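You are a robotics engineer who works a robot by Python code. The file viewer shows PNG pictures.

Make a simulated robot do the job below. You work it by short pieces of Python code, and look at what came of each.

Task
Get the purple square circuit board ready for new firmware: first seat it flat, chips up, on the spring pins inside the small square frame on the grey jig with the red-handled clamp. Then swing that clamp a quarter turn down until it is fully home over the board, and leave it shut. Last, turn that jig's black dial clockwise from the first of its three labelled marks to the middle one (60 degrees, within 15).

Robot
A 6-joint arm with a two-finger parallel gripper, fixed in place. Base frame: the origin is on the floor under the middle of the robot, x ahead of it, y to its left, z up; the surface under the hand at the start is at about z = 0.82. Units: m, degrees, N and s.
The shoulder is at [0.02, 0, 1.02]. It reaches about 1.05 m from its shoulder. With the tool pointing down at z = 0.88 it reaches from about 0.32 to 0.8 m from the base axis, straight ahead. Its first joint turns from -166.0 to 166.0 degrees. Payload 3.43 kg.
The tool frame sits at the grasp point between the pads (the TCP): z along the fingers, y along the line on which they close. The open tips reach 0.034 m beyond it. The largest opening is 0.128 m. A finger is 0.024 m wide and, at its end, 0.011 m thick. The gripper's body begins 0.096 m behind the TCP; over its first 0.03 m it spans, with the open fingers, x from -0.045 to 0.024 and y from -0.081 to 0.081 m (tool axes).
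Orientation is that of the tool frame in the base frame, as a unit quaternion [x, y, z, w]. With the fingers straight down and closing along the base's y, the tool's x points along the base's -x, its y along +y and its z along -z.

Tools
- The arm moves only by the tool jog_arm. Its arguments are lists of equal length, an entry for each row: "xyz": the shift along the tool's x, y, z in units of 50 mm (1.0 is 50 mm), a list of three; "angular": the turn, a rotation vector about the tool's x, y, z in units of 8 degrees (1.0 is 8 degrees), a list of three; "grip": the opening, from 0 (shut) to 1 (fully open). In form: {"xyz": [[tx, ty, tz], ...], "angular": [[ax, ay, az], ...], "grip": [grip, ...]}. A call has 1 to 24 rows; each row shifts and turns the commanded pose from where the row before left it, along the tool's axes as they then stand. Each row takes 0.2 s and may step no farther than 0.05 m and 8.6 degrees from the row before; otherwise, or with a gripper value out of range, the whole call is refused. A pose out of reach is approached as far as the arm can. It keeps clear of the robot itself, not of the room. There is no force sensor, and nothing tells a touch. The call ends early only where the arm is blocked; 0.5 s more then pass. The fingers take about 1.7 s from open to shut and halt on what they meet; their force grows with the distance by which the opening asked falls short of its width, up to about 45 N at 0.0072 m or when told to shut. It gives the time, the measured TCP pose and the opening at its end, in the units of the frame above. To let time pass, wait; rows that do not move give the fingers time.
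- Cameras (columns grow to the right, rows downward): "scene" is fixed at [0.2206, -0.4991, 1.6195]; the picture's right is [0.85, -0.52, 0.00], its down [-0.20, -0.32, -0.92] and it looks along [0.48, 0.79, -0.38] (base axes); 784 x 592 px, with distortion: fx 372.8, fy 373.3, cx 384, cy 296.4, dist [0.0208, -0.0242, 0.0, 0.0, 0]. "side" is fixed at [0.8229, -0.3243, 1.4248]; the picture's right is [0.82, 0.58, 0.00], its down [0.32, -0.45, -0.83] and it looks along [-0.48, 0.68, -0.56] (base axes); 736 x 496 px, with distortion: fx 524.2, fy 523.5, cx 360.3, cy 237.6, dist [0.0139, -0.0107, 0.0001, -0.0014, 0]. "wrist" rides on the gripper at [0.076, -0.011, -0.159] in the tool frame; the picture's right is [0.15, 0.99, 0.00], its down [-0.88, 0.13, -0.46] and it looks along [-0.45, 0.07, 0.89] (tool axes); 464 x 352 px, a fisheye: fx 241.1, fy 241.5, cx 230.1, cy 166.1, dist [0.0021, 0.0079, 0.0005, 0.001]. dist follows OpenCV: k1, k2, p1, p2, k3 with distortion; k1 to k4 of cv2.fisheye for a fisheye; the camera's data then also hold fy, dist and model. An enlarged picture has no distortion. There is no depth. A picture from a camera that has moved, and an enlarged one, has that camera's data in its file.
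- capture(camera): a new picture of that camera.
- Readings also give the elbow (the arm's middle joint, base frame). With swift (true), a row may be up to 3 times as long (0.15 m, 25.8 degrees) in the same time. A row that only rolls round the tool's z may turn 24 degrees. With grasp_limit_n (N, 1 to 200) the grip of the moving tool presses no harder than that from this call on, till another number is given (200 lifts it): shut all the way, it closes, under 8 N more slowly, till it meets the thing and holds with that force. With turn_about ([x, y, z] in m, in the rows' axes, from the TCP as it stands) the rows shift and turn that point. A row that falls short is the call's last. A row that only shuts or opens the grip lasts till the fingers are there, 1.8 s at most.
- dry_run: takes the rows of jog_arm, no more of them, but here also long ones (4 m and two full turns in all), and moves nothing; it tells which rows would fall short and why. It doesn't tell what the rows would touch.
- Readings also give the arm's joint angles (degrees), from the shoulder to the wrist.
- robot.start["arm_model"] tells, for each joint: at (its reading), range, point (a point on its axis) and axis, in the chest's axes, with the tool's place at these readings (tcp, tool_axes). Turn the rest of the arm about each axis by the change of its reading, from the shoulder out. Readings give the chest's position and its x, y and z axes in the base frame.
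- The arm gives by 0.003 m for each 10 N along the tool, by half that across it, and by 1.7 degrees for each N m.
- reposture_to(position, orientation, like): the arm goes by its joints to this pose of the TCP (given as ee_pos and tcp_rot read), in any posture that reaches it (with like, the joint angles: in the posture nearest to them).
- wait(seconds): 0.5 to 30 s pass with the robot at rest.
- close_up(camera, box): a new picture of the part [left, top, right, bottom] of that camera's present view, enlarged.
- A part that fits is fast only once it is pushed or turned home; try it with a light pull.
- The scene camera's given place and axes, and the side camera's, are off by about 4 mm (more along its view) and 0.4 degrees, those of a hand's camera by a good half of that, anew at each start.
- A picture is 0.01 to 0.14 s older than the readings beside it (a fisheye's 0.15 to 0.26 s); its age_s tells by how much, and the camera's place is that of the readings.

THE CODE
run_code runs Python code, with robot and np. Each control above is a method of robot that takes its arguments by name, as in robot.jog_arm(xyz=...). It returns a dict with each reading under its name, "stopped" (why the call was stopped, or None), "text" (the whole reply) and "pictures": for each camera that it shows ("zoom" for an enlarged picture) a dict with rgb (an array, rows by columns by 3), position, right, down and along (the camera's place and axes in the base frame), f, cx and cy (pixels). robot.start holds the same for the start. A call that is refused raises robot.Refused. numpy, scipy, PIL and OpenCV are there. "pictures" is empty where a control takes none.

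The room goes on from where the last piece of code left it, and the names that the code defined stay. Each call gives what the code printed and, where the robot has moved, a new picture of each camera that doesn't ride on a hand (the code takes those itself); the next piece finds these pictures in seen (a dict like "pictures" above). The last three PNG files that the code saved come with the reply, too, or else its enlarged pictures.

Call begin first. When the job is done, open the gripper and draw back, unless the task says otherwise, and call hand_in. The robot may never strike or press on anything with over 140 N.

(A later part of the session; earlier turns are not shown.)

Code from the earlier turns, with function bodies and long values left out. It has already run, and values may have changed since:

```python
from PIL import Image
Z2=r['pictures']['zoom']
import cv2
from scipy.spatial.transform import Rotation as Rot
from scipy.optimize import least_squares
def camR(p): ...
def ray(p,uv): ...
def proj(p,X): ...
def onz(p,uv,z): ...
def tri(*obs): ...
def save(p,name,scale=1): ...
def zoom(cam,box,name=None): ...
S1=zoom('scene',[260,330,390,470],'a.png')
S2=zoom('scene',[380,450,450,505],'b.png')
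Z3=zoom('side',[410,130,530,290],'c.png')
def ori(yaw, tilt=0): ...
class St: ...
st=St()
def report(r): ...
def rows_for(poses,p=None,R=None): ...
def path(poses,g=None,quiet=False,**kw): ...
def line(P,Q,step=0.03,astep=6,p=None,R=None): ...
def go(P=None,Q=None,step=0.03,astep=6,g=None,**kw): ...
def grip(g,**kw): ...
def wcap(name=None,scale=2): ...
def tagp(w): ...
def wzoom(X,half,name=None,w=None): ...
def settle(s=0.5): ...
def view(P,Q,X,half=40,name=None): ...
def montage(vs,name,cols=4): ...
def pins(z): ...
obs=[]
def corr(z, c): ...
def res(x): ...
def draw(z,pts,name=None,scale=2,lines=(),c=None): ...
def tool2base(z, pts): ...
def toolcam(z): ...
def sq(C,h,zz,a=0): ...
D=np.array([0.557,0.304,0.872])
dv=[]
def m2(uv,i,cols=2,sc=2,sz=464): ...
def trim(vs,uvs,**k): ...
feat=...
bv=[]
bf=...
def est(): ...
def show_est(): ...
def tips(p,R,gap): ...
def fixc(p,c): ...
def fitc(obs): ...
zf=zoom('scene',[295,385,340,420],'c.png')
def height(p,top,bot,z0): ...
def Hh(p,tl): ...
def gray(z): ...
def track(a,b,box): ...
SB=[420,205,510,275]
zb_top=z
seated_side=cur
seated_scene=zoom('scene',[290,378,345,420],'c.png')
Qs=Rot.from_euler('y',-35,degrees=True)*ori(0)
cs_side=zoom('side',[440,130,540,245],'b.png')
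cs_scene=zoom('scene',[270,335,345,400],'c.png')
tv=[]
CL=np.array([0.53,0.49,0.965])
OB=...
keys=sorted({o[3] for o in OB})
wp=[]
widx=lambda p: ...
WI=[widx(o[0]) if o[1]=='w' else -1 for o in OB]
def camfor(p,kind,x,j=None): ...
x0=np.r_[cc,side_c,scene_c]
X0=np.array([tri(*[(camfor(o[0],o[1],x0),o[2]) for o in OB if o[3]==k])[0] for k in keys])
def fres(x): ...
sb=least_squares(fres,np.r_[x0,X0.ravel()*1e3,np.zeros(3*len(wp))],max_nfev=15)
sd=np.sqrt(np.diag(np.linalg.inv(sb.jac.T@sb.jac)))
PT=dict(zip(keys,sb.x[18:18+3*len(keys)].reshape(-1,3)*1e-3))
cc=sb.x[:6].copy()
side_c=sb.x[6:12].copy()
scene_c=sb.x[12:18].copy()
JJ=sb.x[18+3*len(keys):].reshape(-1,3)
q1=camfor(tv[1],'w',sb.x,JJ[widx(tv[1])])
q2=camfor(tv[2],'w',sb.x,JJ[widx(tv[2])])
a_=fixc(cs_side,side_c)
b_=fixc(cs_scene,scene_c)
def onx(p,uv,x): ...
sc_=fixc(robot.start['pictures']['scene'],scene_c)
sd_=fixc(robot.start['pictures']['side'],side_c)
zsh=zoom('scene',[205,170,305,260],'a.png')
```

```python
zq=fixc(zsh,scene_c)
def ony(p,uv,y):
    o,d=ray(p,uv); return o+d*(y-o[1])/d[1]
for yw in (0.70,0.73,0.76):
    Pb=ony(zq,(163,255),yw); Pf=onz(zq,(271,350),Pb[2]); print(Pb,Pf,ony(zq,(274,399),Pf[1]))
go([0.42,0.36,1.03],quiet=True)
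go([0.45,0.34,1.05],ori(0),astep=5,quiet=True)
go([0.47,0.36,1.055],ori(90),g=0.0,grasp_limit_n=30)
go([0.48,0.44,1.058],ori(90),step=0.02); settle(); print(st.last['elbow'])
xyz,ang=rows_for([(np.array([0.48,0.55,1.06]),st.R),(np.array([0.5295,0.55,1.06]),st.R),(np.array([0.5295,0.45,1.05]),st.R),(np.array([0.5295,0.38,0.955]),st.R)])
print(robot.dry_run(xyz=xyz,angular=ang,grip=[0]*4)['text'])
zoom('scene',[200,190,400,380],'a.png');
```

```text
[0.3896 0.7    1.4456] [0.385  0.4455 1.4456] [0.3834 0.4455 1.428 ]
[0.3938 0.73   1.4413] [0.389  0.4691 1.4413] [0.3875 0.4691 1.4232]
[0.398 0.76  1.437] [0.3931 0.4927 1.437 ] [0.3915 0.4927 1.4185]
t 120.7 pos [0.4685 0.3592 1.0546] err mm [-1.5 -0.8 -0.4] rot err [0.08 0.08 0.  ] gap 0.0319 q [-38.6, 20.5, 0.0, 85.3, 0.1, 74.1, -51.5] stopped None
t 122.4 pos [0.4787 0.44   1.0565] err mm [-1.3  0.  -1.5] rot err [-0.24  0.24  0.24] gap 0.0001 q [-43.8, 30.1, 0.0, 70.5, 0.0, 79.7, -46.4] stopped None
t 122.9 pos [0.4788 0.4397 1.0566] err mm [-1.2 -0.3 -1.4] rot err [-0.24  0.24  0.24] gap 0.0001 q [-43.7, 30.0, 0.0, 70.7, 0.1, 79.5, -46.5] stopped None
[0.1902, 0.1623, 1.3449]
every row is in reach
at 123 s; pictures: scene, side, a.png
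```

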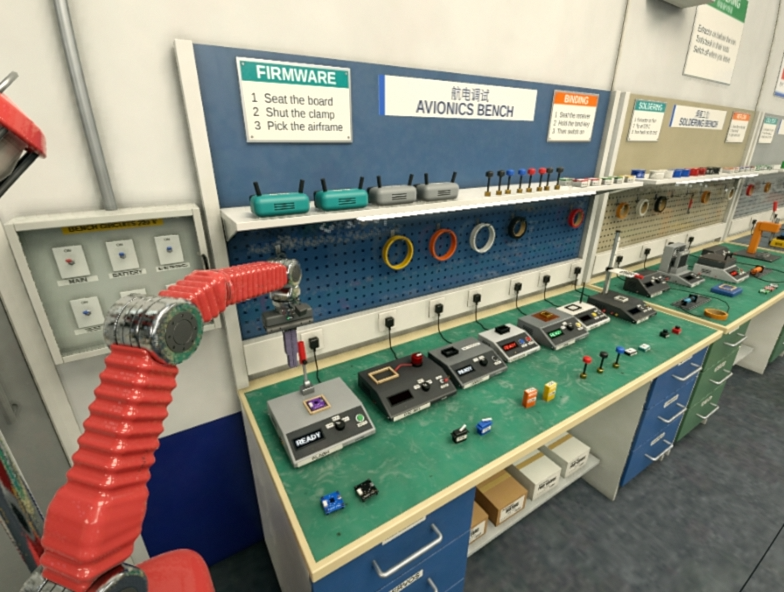

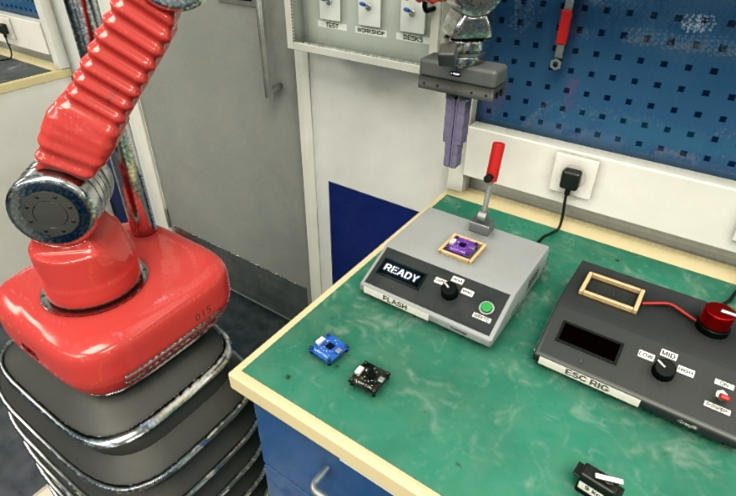

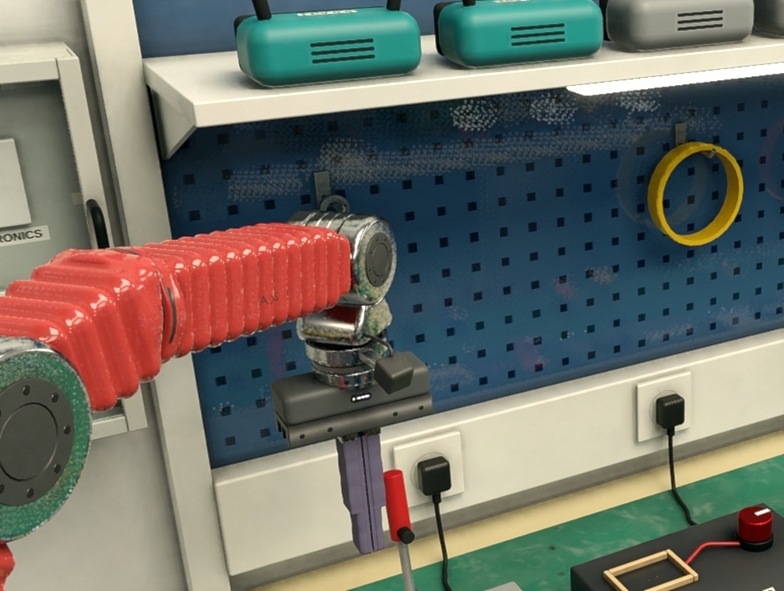

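```python
go([0.492,0.50,1.06],step=0.015,quiet=True)
go([0.492,0.553,1.061],step=0.015); 
go([0.5305,0.553,1.061],step=0.01); settle()
p,R,w=show_est()
z=wzoom([0.53,0.515,1.04],70,None,w); save(z,'a.png',2)
CB=[420,100,560,280]
zoom('side',CB,'b.png'); zoom('scene',[200,190,400,380],'c.png');
```

```text
t 126.0 pos [0.491  0.5539 1.0608] err mm [-1.   0.9 -0.2] rot err [-0.24  0.24  0.24] gap 0.0001 q [-49.5, 49.2, 0.0, 37.5, 0.1, 93.5, -40.7] stopped None
t 127.2 pos [0.5276 0.5502 1.0619] err mm [-2.9 -2.8  0.9] rot err [ 0.16 -0.    0.16] gap 0.0001 q [-47.3, 62.2, 0.0, 12.6, 0.1, 105.1, -42.9] stopped None
t 127.7 pos [0.5287 0.5507 1.0599] err mm [-1.8 -2.3 -1.1] rot err [ 0.16 -0.    0.16] gap 0.0001 q [-47.2, 62.3, 0.0, 12.5, 0.2, 105.0, -42.9] stopped None
est [0.5285 0.5507 1.0601] vs cmd mm [-2.  -2.3 -0.9] rot [ 0.1  -0.02  0.23]
at 128 s; pictures: scene, side, a.png, b.png, c.png
```

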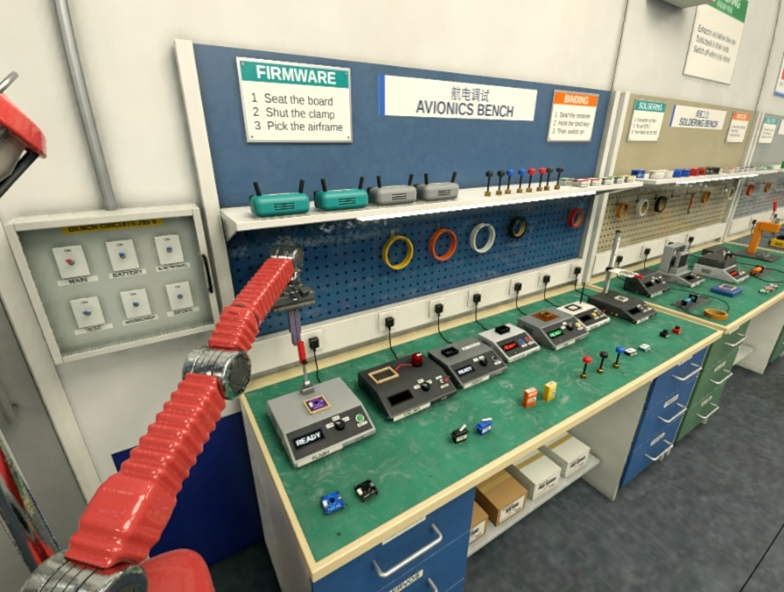

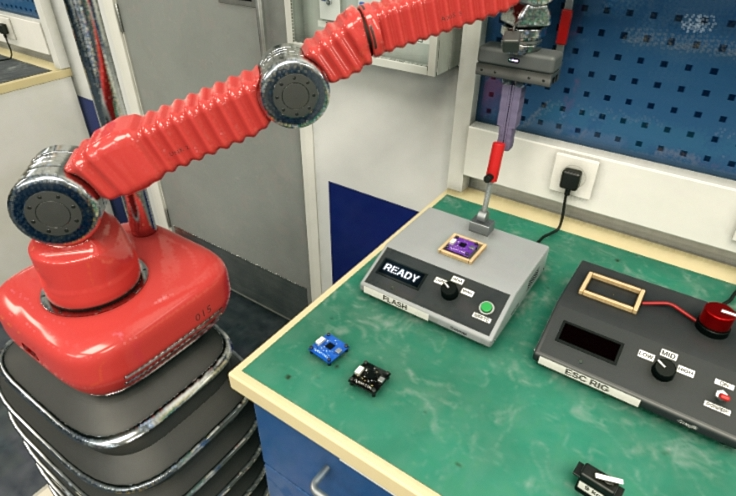

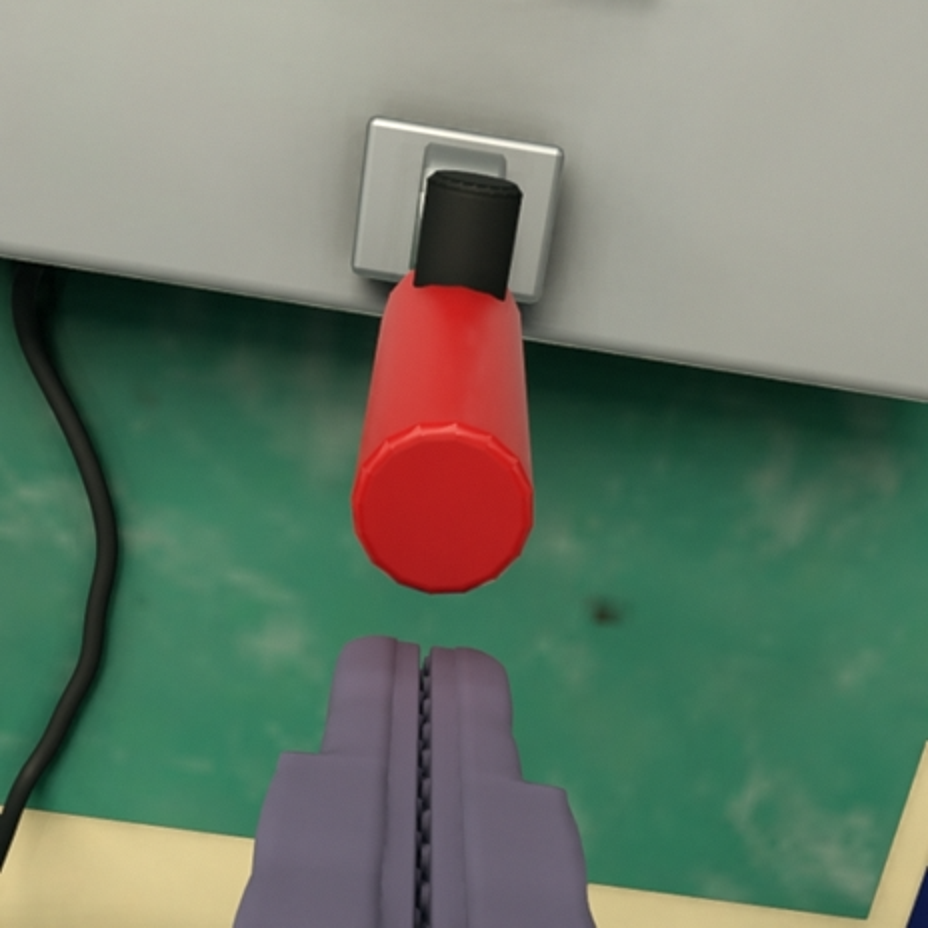

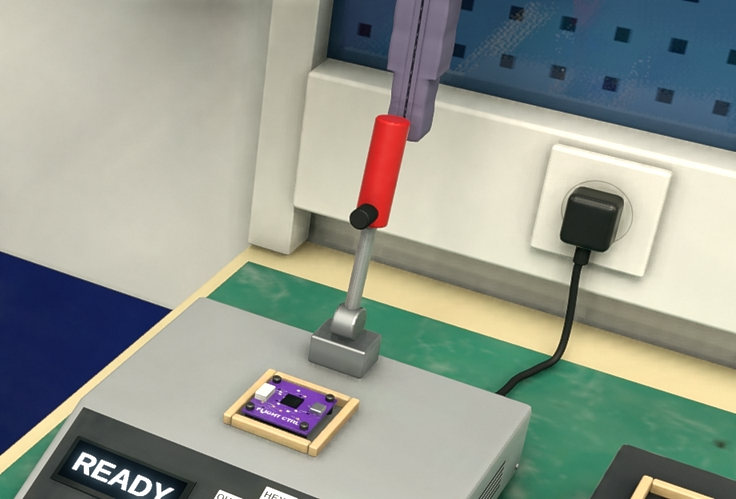

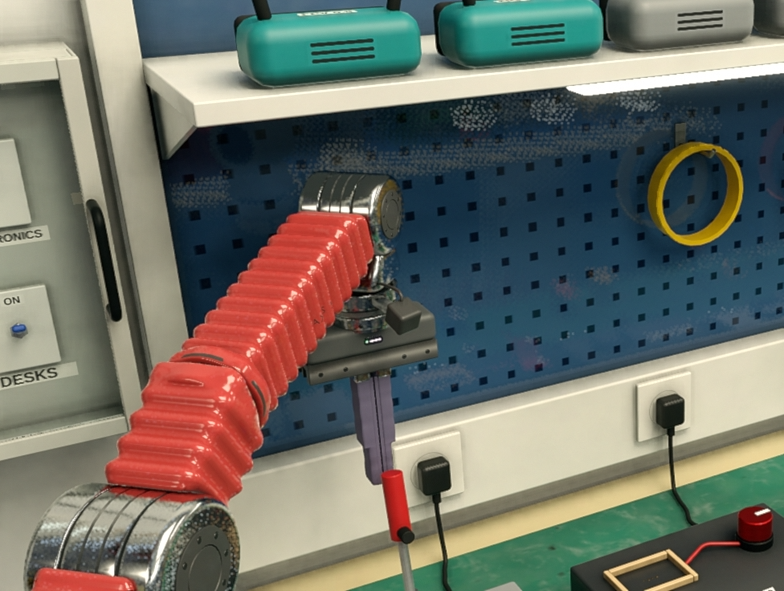

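```python
HY,HZ=0.4907,0.9117
def arcp(th,r=0.118,rho=0.011,x=0.5303):
    t=np.radians(th); return np.array([x,HY-r*np.cos(t)+rho*np.sin(t)+0.012,HZ+r*np.sin(t)+rho*np.cos(t)+0.034])
def arc(t0,t1,d=2.0,**k):
    n=int(np.ceil(abs(t1-t0)/d)); return [(arcp(t,**k),ori(90)) for t in np.linspace(t0,t1,n+1)[1:]]
def lever_angle(cam='side',box=None,name=None):
    z=zoom(cam,box,name); q=fixc(z,side_c if cam=='side' else scene_c); im=z['rgb'].astype(float)
    m=(im[...,0]>110)&(im[...,0]>2.2*im[...,1])&(im[...,0]>2.2*im[...,2])
    ys,xs=np.nonzero(m); d=np.c_[(xs-q['cx'])/q['f'],(ys-q['cy'])/q['f'],np.ones(len(xs))]@camR(q)
    P=q['position']+d*((0.5295-q['position'][0])/d[:,0])[:,None]
    k=np.hypot(P[:,1]-HY,P[:,2]-HZ)<0.19; c=P[k].mean(0)
    return np.degrees(np.arctan2(c[2]-HZ,HY-c[1])),np.hypot(c[2]-HZ,HY-c[1]),k.sum()
CB=[400,110,550,290]
print(lever_angle('side',CB))
path(line(arcp(100),ori(90),step=0.003)+arc(100,70)); settle()
print(lever_angle('side',CB,'b.png'))
p,R,w=show_est(); save(w,'a.png',2)
```

```text
(np.float64(101.54646896445415), np.float64(0.10911523340378104), np.int64(3243))
t 132.6 pos [0.5297 0.4711 1.0621] err mm [-0.6 -1.6  1.8] rot err [ 0.16 -0.    0.16] gap 0.0001 q [-42.8, 40.5, 0.0, 52.8, 0.2, 86.5, -47.5] stopped None
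t 133.1 pos [0.5297 0.4711 1.062 ] err mm [-0.6 -1.6  1.7] rot err [ 0.16 -0.    0.16] gap 0.0001 q [-42.8, 40.5, 0.0, 52.8, 0.2, 86.5, -47.4] stopped None
(np.float64(70.47168361061011), np.float64(0.10877067356831363), np.int64(3016))
est [0.529  0.471  1.0613] vs cmd mm [-1.3 -1.7  0.9] rot [ 0.23 -0.12  0.11]
at 133 s; pictures: scene, side, b.png, a.png
```

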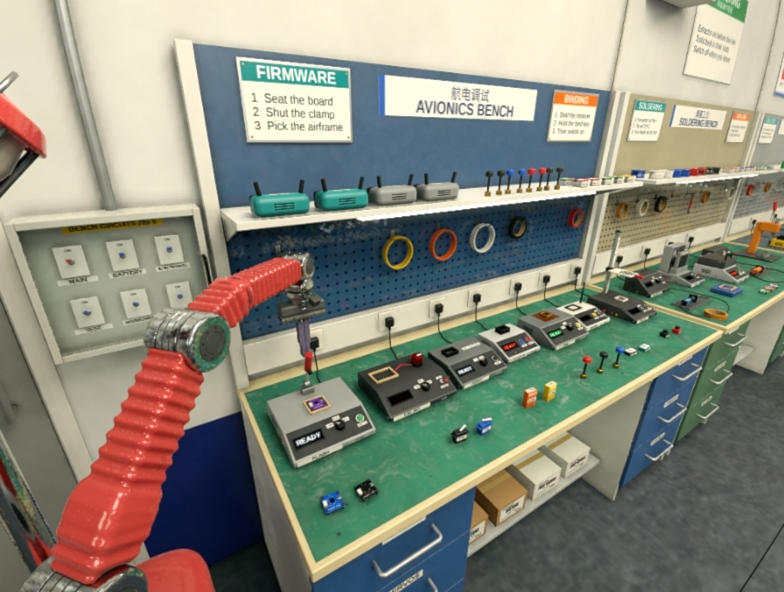

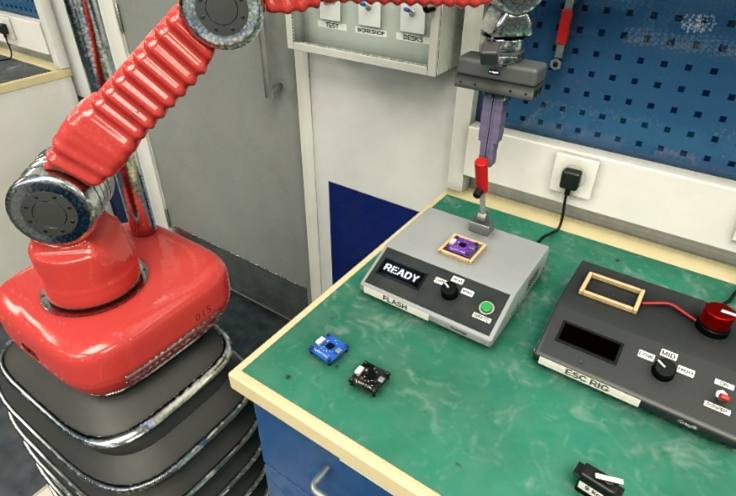

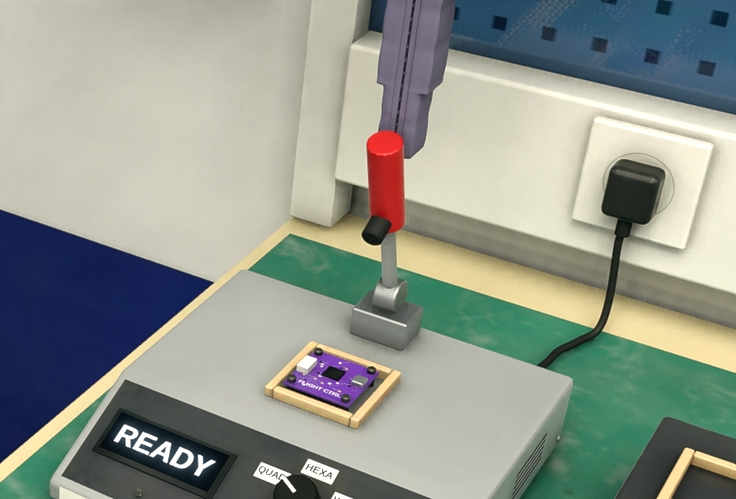

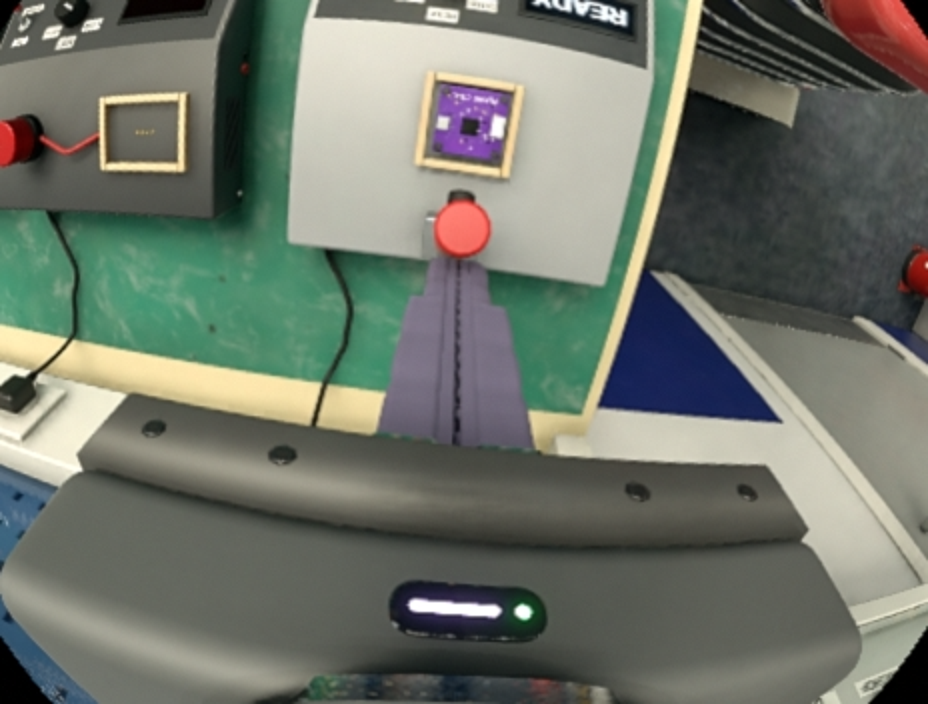

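```python
CB=[400,170,520,290]
for a,b in ((70,45),(45,20)):
    path(arc(a,b),quiet=True); settle()
    print(b,lever_angle('side',CB,'b.png'))
p,R,w=show_est(); save(w,'a.png',2)
zoom('scene',[280,365,360,425],'c.png');
```

```text
t 136.8 pos [0.529  0.426  1.0377] err mm [-1.3 -1.   0.8] rot err [ 0.16 -0.    0.16] gap 0.0001 q [-39.9, 34.8, 0.0, 65.8, 0.2, 79.3, -50.3] stopped None
45 (np.float64(44.88563697814354), np.float64(0.10900363755725), np.int64(4740))
t 140.2 pos [0.5299 0.395  0.9981] err mm [-0.4 -0.6  1.7] rot err [ 0.16 -0.    0.16] gap 0.0001 q [-37.7, 32.7, 0.0, 75.0, 0.2, 72.2, -52.5] stopped None
20 (np.float64(19.707913870836617), np.float64(0.1089706958254549), np.int64(4570))
est [0.5286 0.3948 0.9978] vs cmd mm [-1.7 -0.8  1.4] rot [0.2  0.05 0.34]
at 140 s; pictures: scene, side, b.png, a.png, c.png
```

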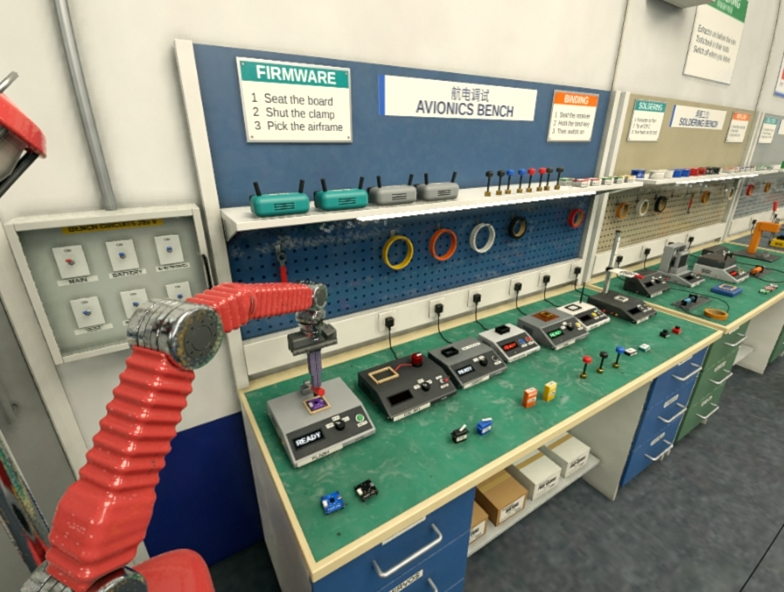

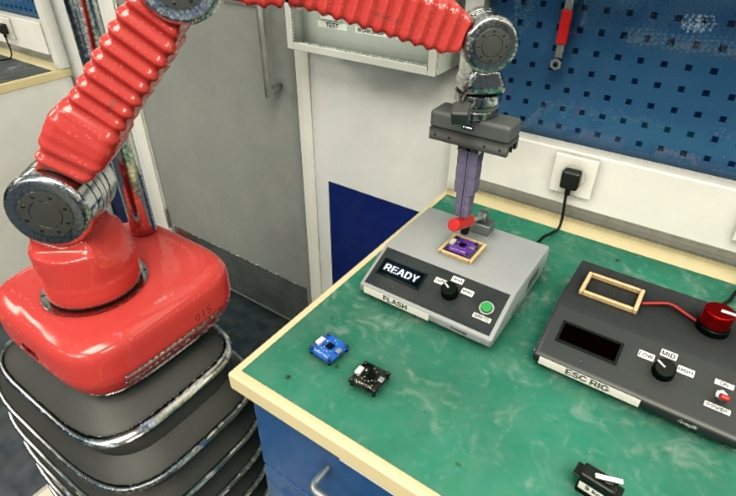

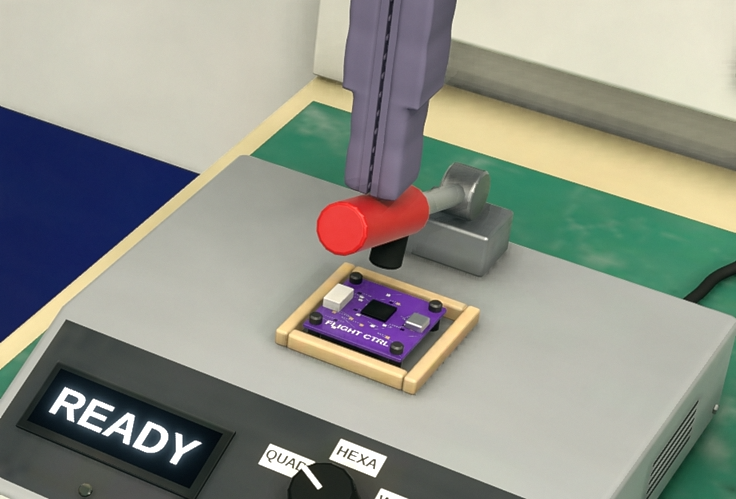

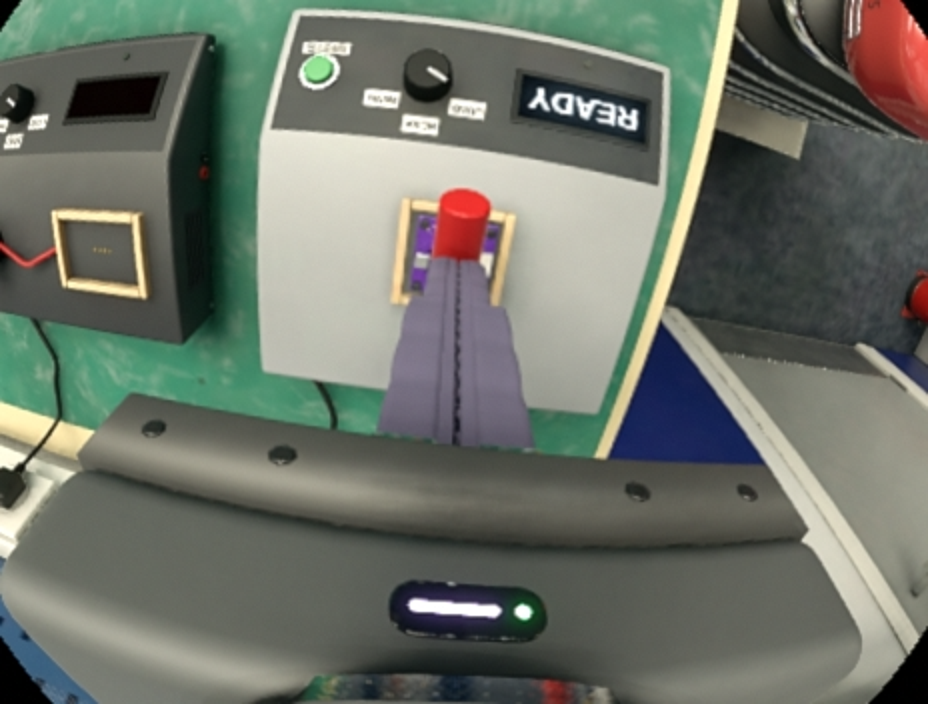

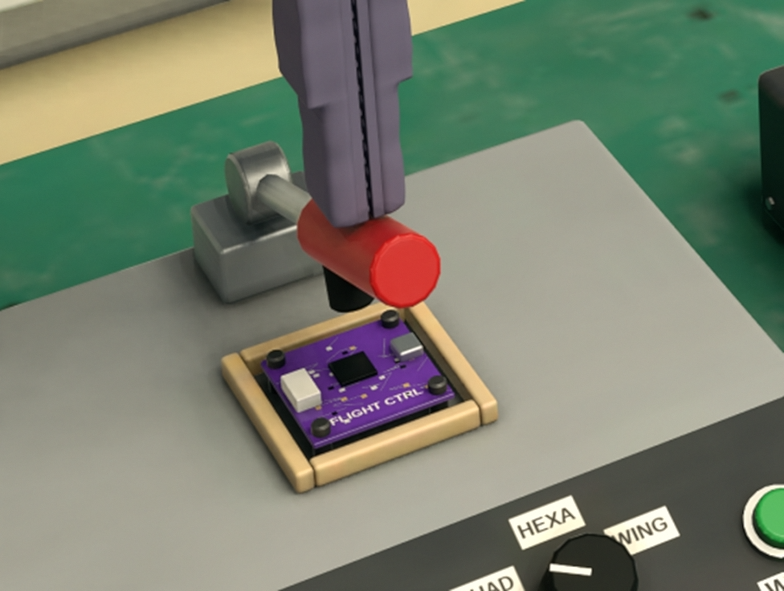

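```python
th=20
for b in (12,8,5,3,1,0):
    path(arc(th,b,d=1.0),quiet=True); th=b; st.last=robot.wait(seconds=0.5); p,R,w=show_est()
    la=lever_angle('side',CB,'b.png'); print('  cmd',b,la)
    if (p-st.p)[2]>0.0065: break
zoom('scene',[280,365,360,425],'c.png');
```

```text
est [0.529  0.3892 0.9809] vs cmd mm [-1.3 -0.4 -0.1] rot [0.12 0.14 0.23]
  cmd 12 (np.float64(10.577582780389639), np.float64(0.1100569993313254), np.int64(4676))
est [0.529  0.3869 0.974 ] vs cmd mm [-1.3 -0.5  0.9] rot [0.21 0.04 0.19]
  cmd 8 (np.float64(6.140043992852668), np.float64(0.10979769470411076), np.int64(4793))
est [0.529  0.3858 0.9683] vs cmd mm [-1.3 -0.3  1.3] rot [0.17 0.02 0.19]
  cmd 5 (np.float64(3.329177387646796), np.float64(0.10967988699717945), np.int64(4874))
est [0.529  0.3852 0.9679] vs cmd mm [-1.3 -0.2  5. ] rot [0.32 0.05 0.25]
  cmd 3 (np.float64(3.318257785936108), np.float64(0.10972567407671893), np.int64(4869))
est [0.529  0.3853 0.9678] vs cmd mm [-1.3  0.4  9. ] rot [ 0.26 -0.02  0.23]
  cmd 1 (np.float64(3.327723902745706), np.float64(0.10986536075646972), np.int64(4850))
at 148 s; pictures: scene, side, b.png, c.png
```

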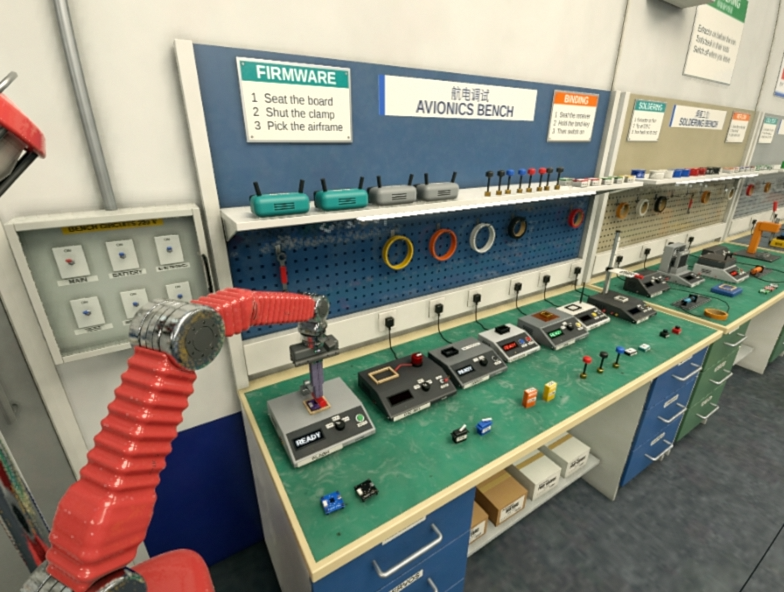

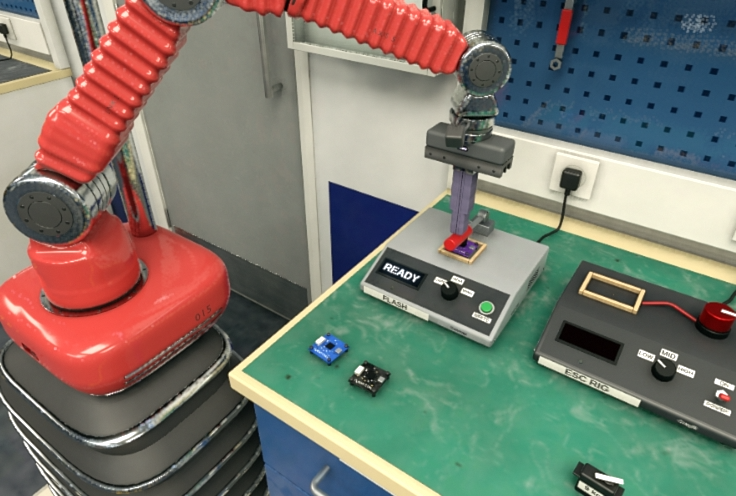

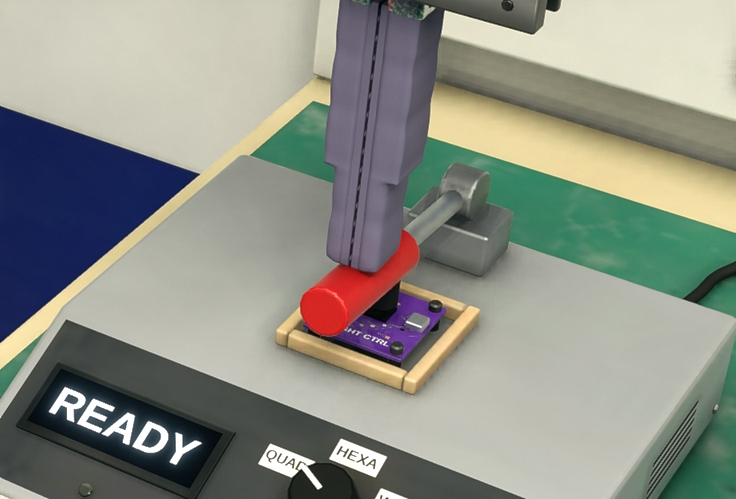

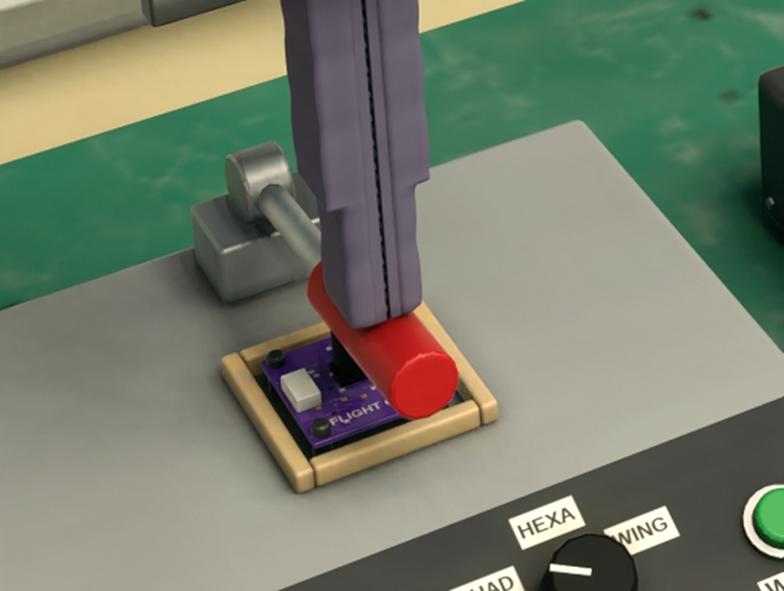

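```python
go(st.p+[0,0,0.012],step=0.003,quiet=True)
go(st.p+[0,0,0.05],step=0.015); settle()
print(lever_angle('side',CB))
ls=zoom('side',[425,200,510,270],'b.png'); lc=zoom('scene',[292,375,345,420],'c.png');
```

```text
t 150.8 pos [0.5289 0.3826 1.022 ] err mm [-1.4 -2.3  1.2] rot err [ 0.16 -0.    0.16] gap 0.0001 q [-36.9, 30.8, 0.0, 74.5, 0.2, 74.6, -53.3] stopped None
t 151.3 pos [0.529  0.3826 1.0218] err mm [-1.3 -2.3  1. ] rot err [ 0.16 -0.    0.16] gap 0.0001 q [-36.9, 30.8, 0.0, 74.5, 0.2, 74.6, -53.3] stopped None
(np.float64(4.677389932259568), np.float64(0.10592055454822412), np.int64(6327))
at 151 s; pictures: scene, side, b.png, c.png
```

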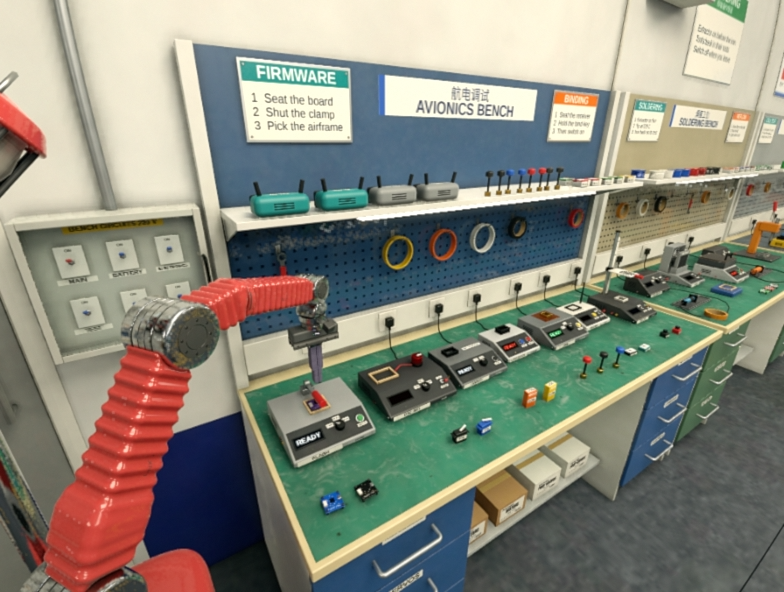

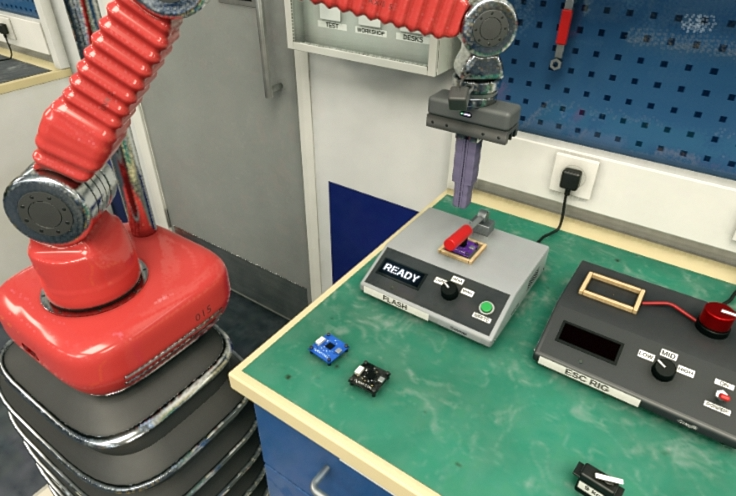

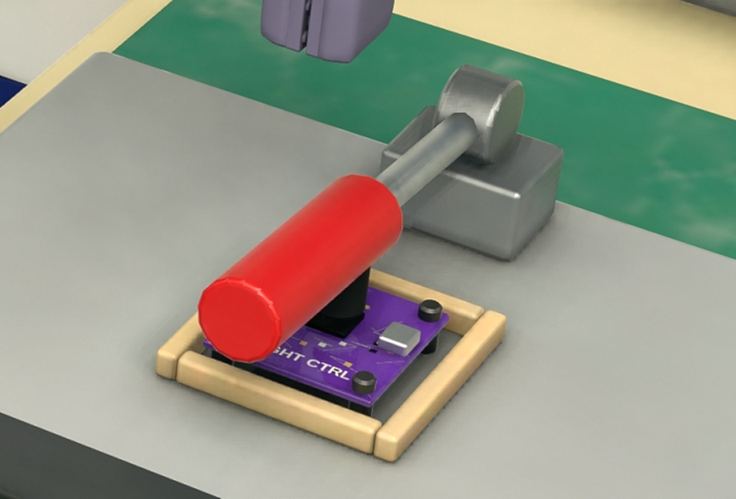

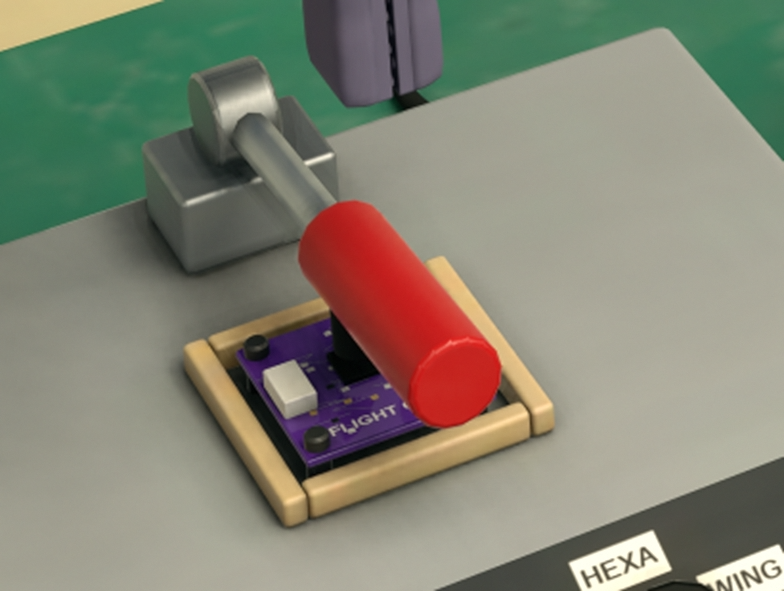

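```python
print('end',*tri((fixc(ls,side_c),(239,320)),(fixc(lc,scene_c),(455,384))))
go([0.45,0.39,1.04],ori(0),g=1.0)
Q55=Rot.from_euler('y',-55,degrees=True)*ori(0)
xyz,ang=rows_for([(np.array([0.45,0.41,1.02]),Qs),(np.array([0.46,0.42,0.99]),Q55),(np.array([0.46,0.42,0.94]),Q55)])
t=robot.dry_run(xyz=xyz,angular=ang,grip=[1]*3)['text']; print(t)
if t.startswith('every'):
    go([0.45,0.41,1.02],Qs,astep=5); go([0.46,0.42,0.99],Q55,astep=4)
    go([0.46,0.42,0.94],Q55,step=0.012); settle()
    w=wcap('b.png'); lv=wzoom([0.53,0.41,0.90],45,None,w); save(lv,'a.png',2)
```

```text
end [0.5296 0.3521 0.9232] [0.0003 0.0003]
t 154.6 pos [0.448  0.3889 1.0408] err mm [-2.  -1.1  0.8] rot err [0. 0. 0.] gap 0.128 q [-42.3, 21.5, 0.0, 86.0, -0.1, 72.5, 42.4] stopped None
every row is in reach
t 156.4 pos [0.449  0.4095 1.0226] err mm [-1.  -0.5  2.6] rot err [ 0.14 -0.02 -0.07] gap 0.128 q [-55.2, 13.5, 0.0, 106.9, -41.1, 45.7, 81.2] stopped None
t 158.1 pos [0.4591 0.4203 0.9909] err mm [-0.9  0.3  0.9] rot err [-0.15 -0.18 -0.21] gap 0.128 q [-61.1, 18.3, 0.0, 115.5, -79.1, 47.2, 120.3] stopped None
t 159.6 pos [0.4587 0.4212 0.9416] err mm [-1.3  1.2  1.6] rot err [-0.15 -0.18 -0.21] gap 0.128 q [-61.2, 23.2, 0.0, 117.3, -85.2, 46.4, 129.3] stopped None
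t 160.1 pos [0.4587 0.4212 0.9416] err mm [-1.3  1.2  1.6] rot err [-0.15 -0.18 -0.21] gap 0.128 q [-61.2, 23.2, 0.0, 117.3, -85.2, 46.4, 129.3] stopped None
at 160 s; pictures: scene, side, b.png, a.png
```

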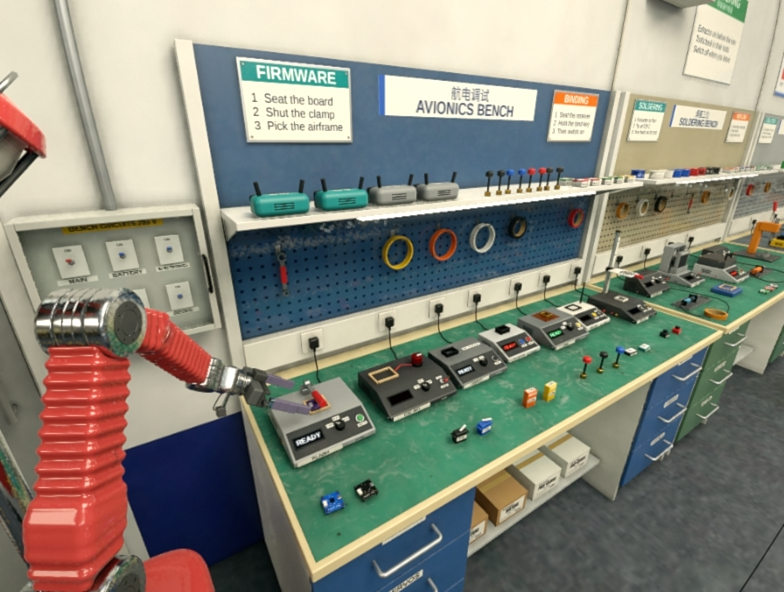

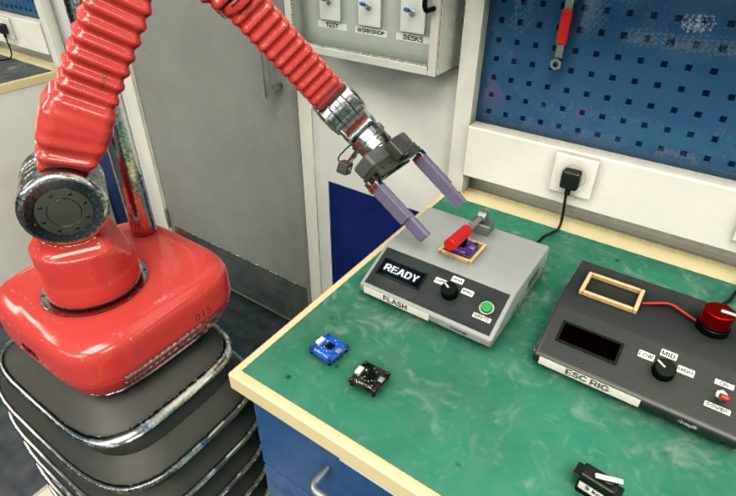

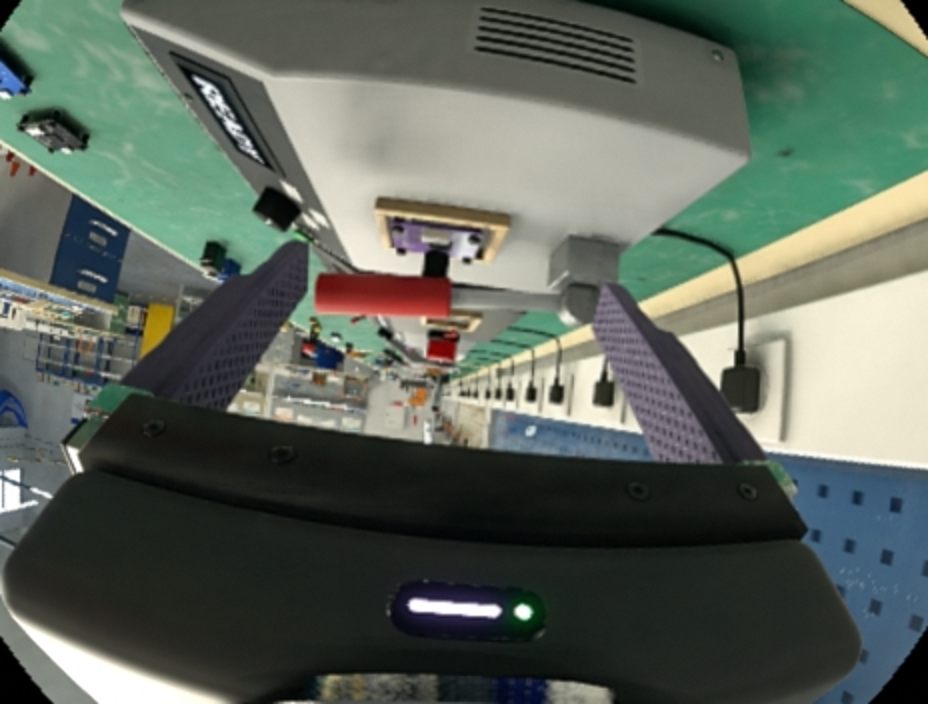

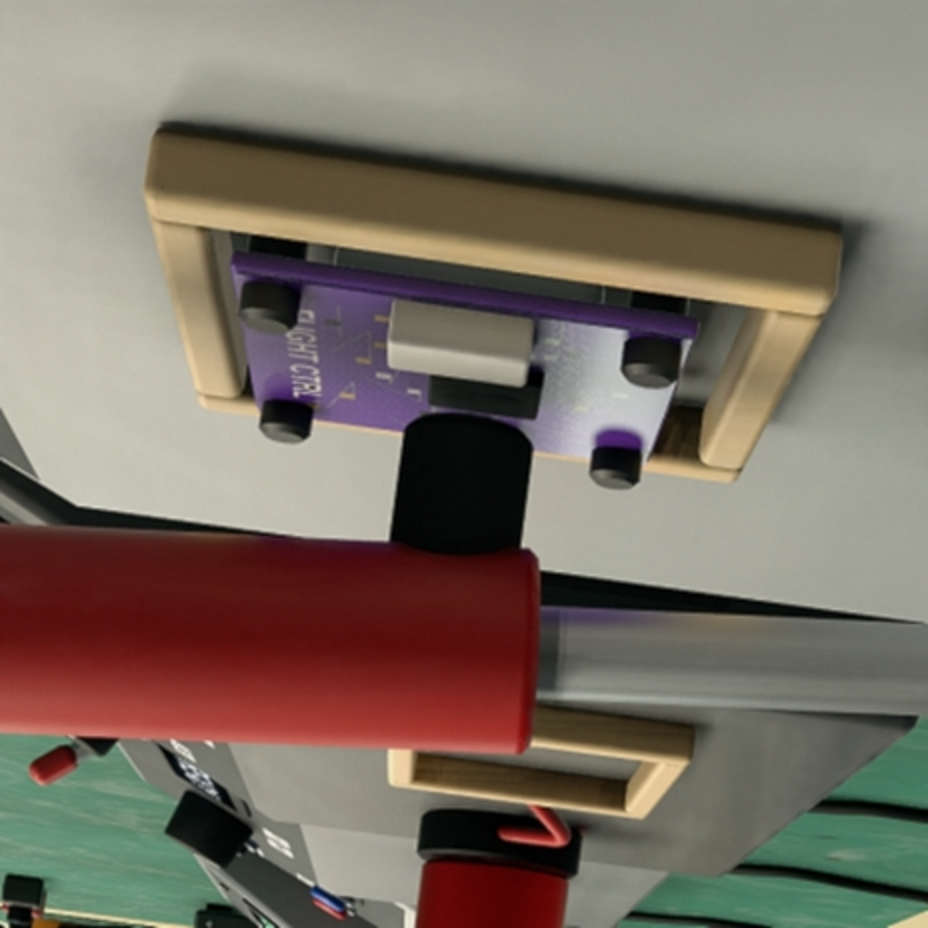

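```python
ql=corr(lv,cc)
P2=lambda uv:m2(uv,0)
# register on the screws
sc4=[('fB',(268,318)),('fC',(650,372)),('fD',(615,476)),('fA',(285,430))]
d=np.mean([PT[k]-onx(ql,P2(uv),PT[k][0]) for k,uv in sc4],0); print('shift',d); ql['position']=ql['position']+d
for k,uv in sc4: print(k,onx(ql,P2(uv),PT[k][0])-PT[k])
X=0.5295
for nm,uv,x in [('pad near bottom',(465,413),X-0.0065),('pad left',(402,440),X),('pad right',(533,447),X),('pad left top',(391,540),X),('pad right top',(521,548),X),('chip far L',(430,408),0.5287+0.006),('chip far R',(537,418),0.5287+0.006),('conn near top',(455,358),0.5287-0.0225),('pcb near top',(460,306),0.5287-0.023),('pcb near bot',(462,286),0.5287-0.023),('handle lo',(200,533),X),('handle hi',(200,738),X),('handle lo',(500,548),X),('handle hi',(500,753),X),('rod lo',(600,609),X),('rod hi',(600,703),X),('rod lo',(900,622),X),('rod hi',(900,714),X)]:
    print(nm,onx(ql,P2(uv),x))
a=zoom('side',CB,'b.png')
lv2=wzoom([0.53,0.41,0.895],22,None); Image.fromarray(np.clip(255*(lv2['rgb']/255.)**0.5,0,255).astype(np.uint8)).resize((928,928),Image.BICUBIC).rotate(180).save('a.png')
```

```text
shift [ 0.     -0.0003 -0.0004]
fB [0.     0.0001 0.0001]
fC [ 0.     -0.0002 -0.    ]
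fD [ 0.     -0.0001 -0.0001]
fA [0.     0.0002 0.    ]
pad near bottom [0.523  0.4103 0.8945]
pad left [0.5295 0.404  0.8964]
pad right [0.5295 0.4179 0.8952]
pad left top [0.5295 0.4043 0.9073]
pad right top [0.5295 0.418  0.9063]
chip far L [0.5347 0.4064 0.8909]
chip far R [0.5347 0.418  0.8903]
conn near top [0.5062 0.4088 0.8944]
pcb near top [0.5057 0.4086 0.8893]
pcb near bot [0.5057 0.4085 0.8873]
handle lo [0.5295 0.3845 0.9094]
handle hi [0.5295 0.3875 0.9309]
handle lo [0.5295 0.4158 0.9066]
handle hi [0.5295 0.4185 0.9283]
rod lo [0.5295 0.4271 0.9116]
rod hi [0.5295 0.4283 0.9216]
rod lo [0.5295 0.4591 0.9086]
rod hi [0.5295 0.4602 0.9185]
at 160 s; pictures: b.png, a.png
```

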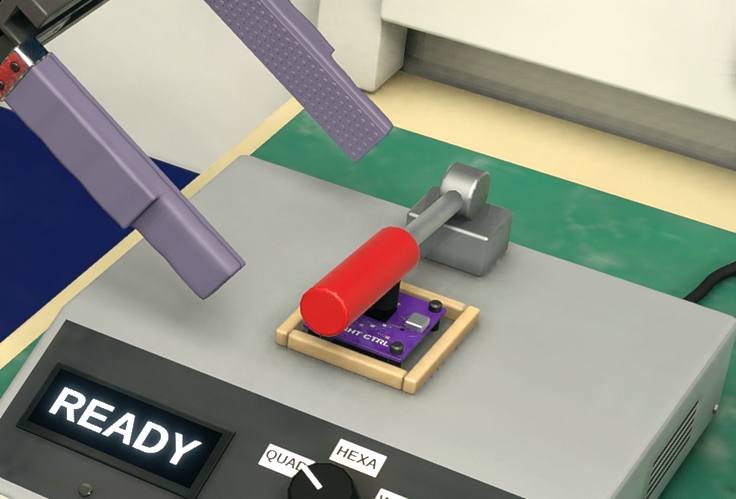

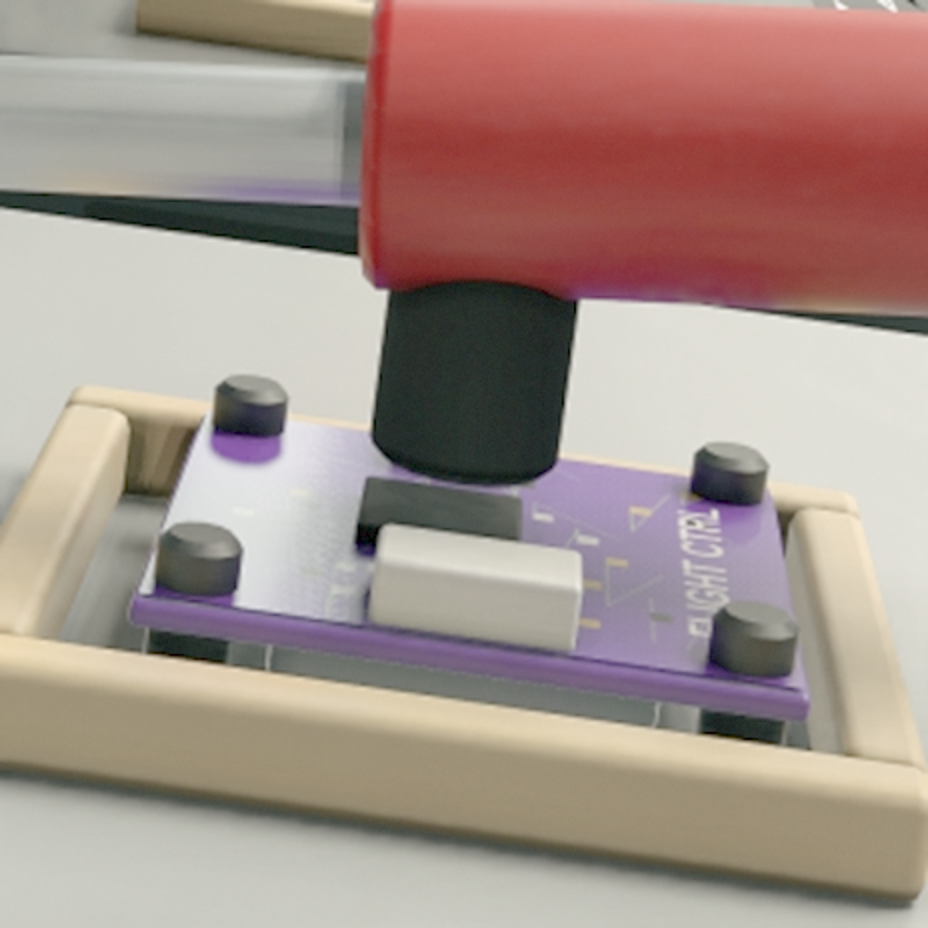

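```python
go([0.46,0.42,0.99],Q55,step=0.015,quiet=True); go([0.45,0.41,1.02],Qs,astep=4,quiet=True); go([0.46,0.36,1.04],ori(0),astep=5); settle()
a=zoom('side',SB,'a.png'); b=zoom('scene',[290,378,345,420],'b.png')
print('side screwD',track(seated_side,a,(430,258,470,295)),'usb',track(seated_side,a,(395,285,442,325)),'screwA',track(seated_side,a,(365,335,400,370)),'frame',track(seated_side,a,(375,380,430,430)))
print('scene screwC',track(seated_scene,b,(238,310,280,345)),'conn',track(seated_scene,b,(262,340,322,408)),'screwB',track(seated_scene,b,(305,410,345,458)),'frame',track(seated_scene,b,(275,470,330,525)))
```

```text
t 164.7 pos [0.4591 0.3591 1.04  ] err mm [-0.9 -0.9  0. ] rot err [ 0.11 -0.23  0.23] gap 0.128 q [-39.4, 19.7, 0.0, 88.8, 0.0, 71.3, 39.2] stopped None
t 165.2 pos [0.459  0.3593 1.0398] err mm [-1.  -0.7 -0.2] rot err [ 0.11 -0.34  0.23] gap 0.128 q [-39.4, 19.7, 0.0, 88.8, -0.1, 71.3, 39.3] stopped None
side screwD (array([-0.0542, -0.0009], dtype=float32), 0.9948174357414246) usb (array([0.049 , 0.0074], dtype=float32), 0.9866220355033875) screwA (array([-0.1435,  0.0434], dtype=float32), 0.9621644616127014) frame (array([0.0502, 0.1857], dtype=float32), 0.9943788051605225)
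scene screwC (array([ 43.7727, -15.2267], dtype=float32), 0.9174508452415466) conn (array([-0.6866,  0.2678], dtype=float32), 0.9646008610725403) screwB (array([0.0371, 0.0472], dtype=float32), 0.9618895053863525) frame (array([-0.1469,  0.3311], dtype=float32), 0.9905385375022888)
at 165 s; pictures: scene, side, a.png, b.png
```

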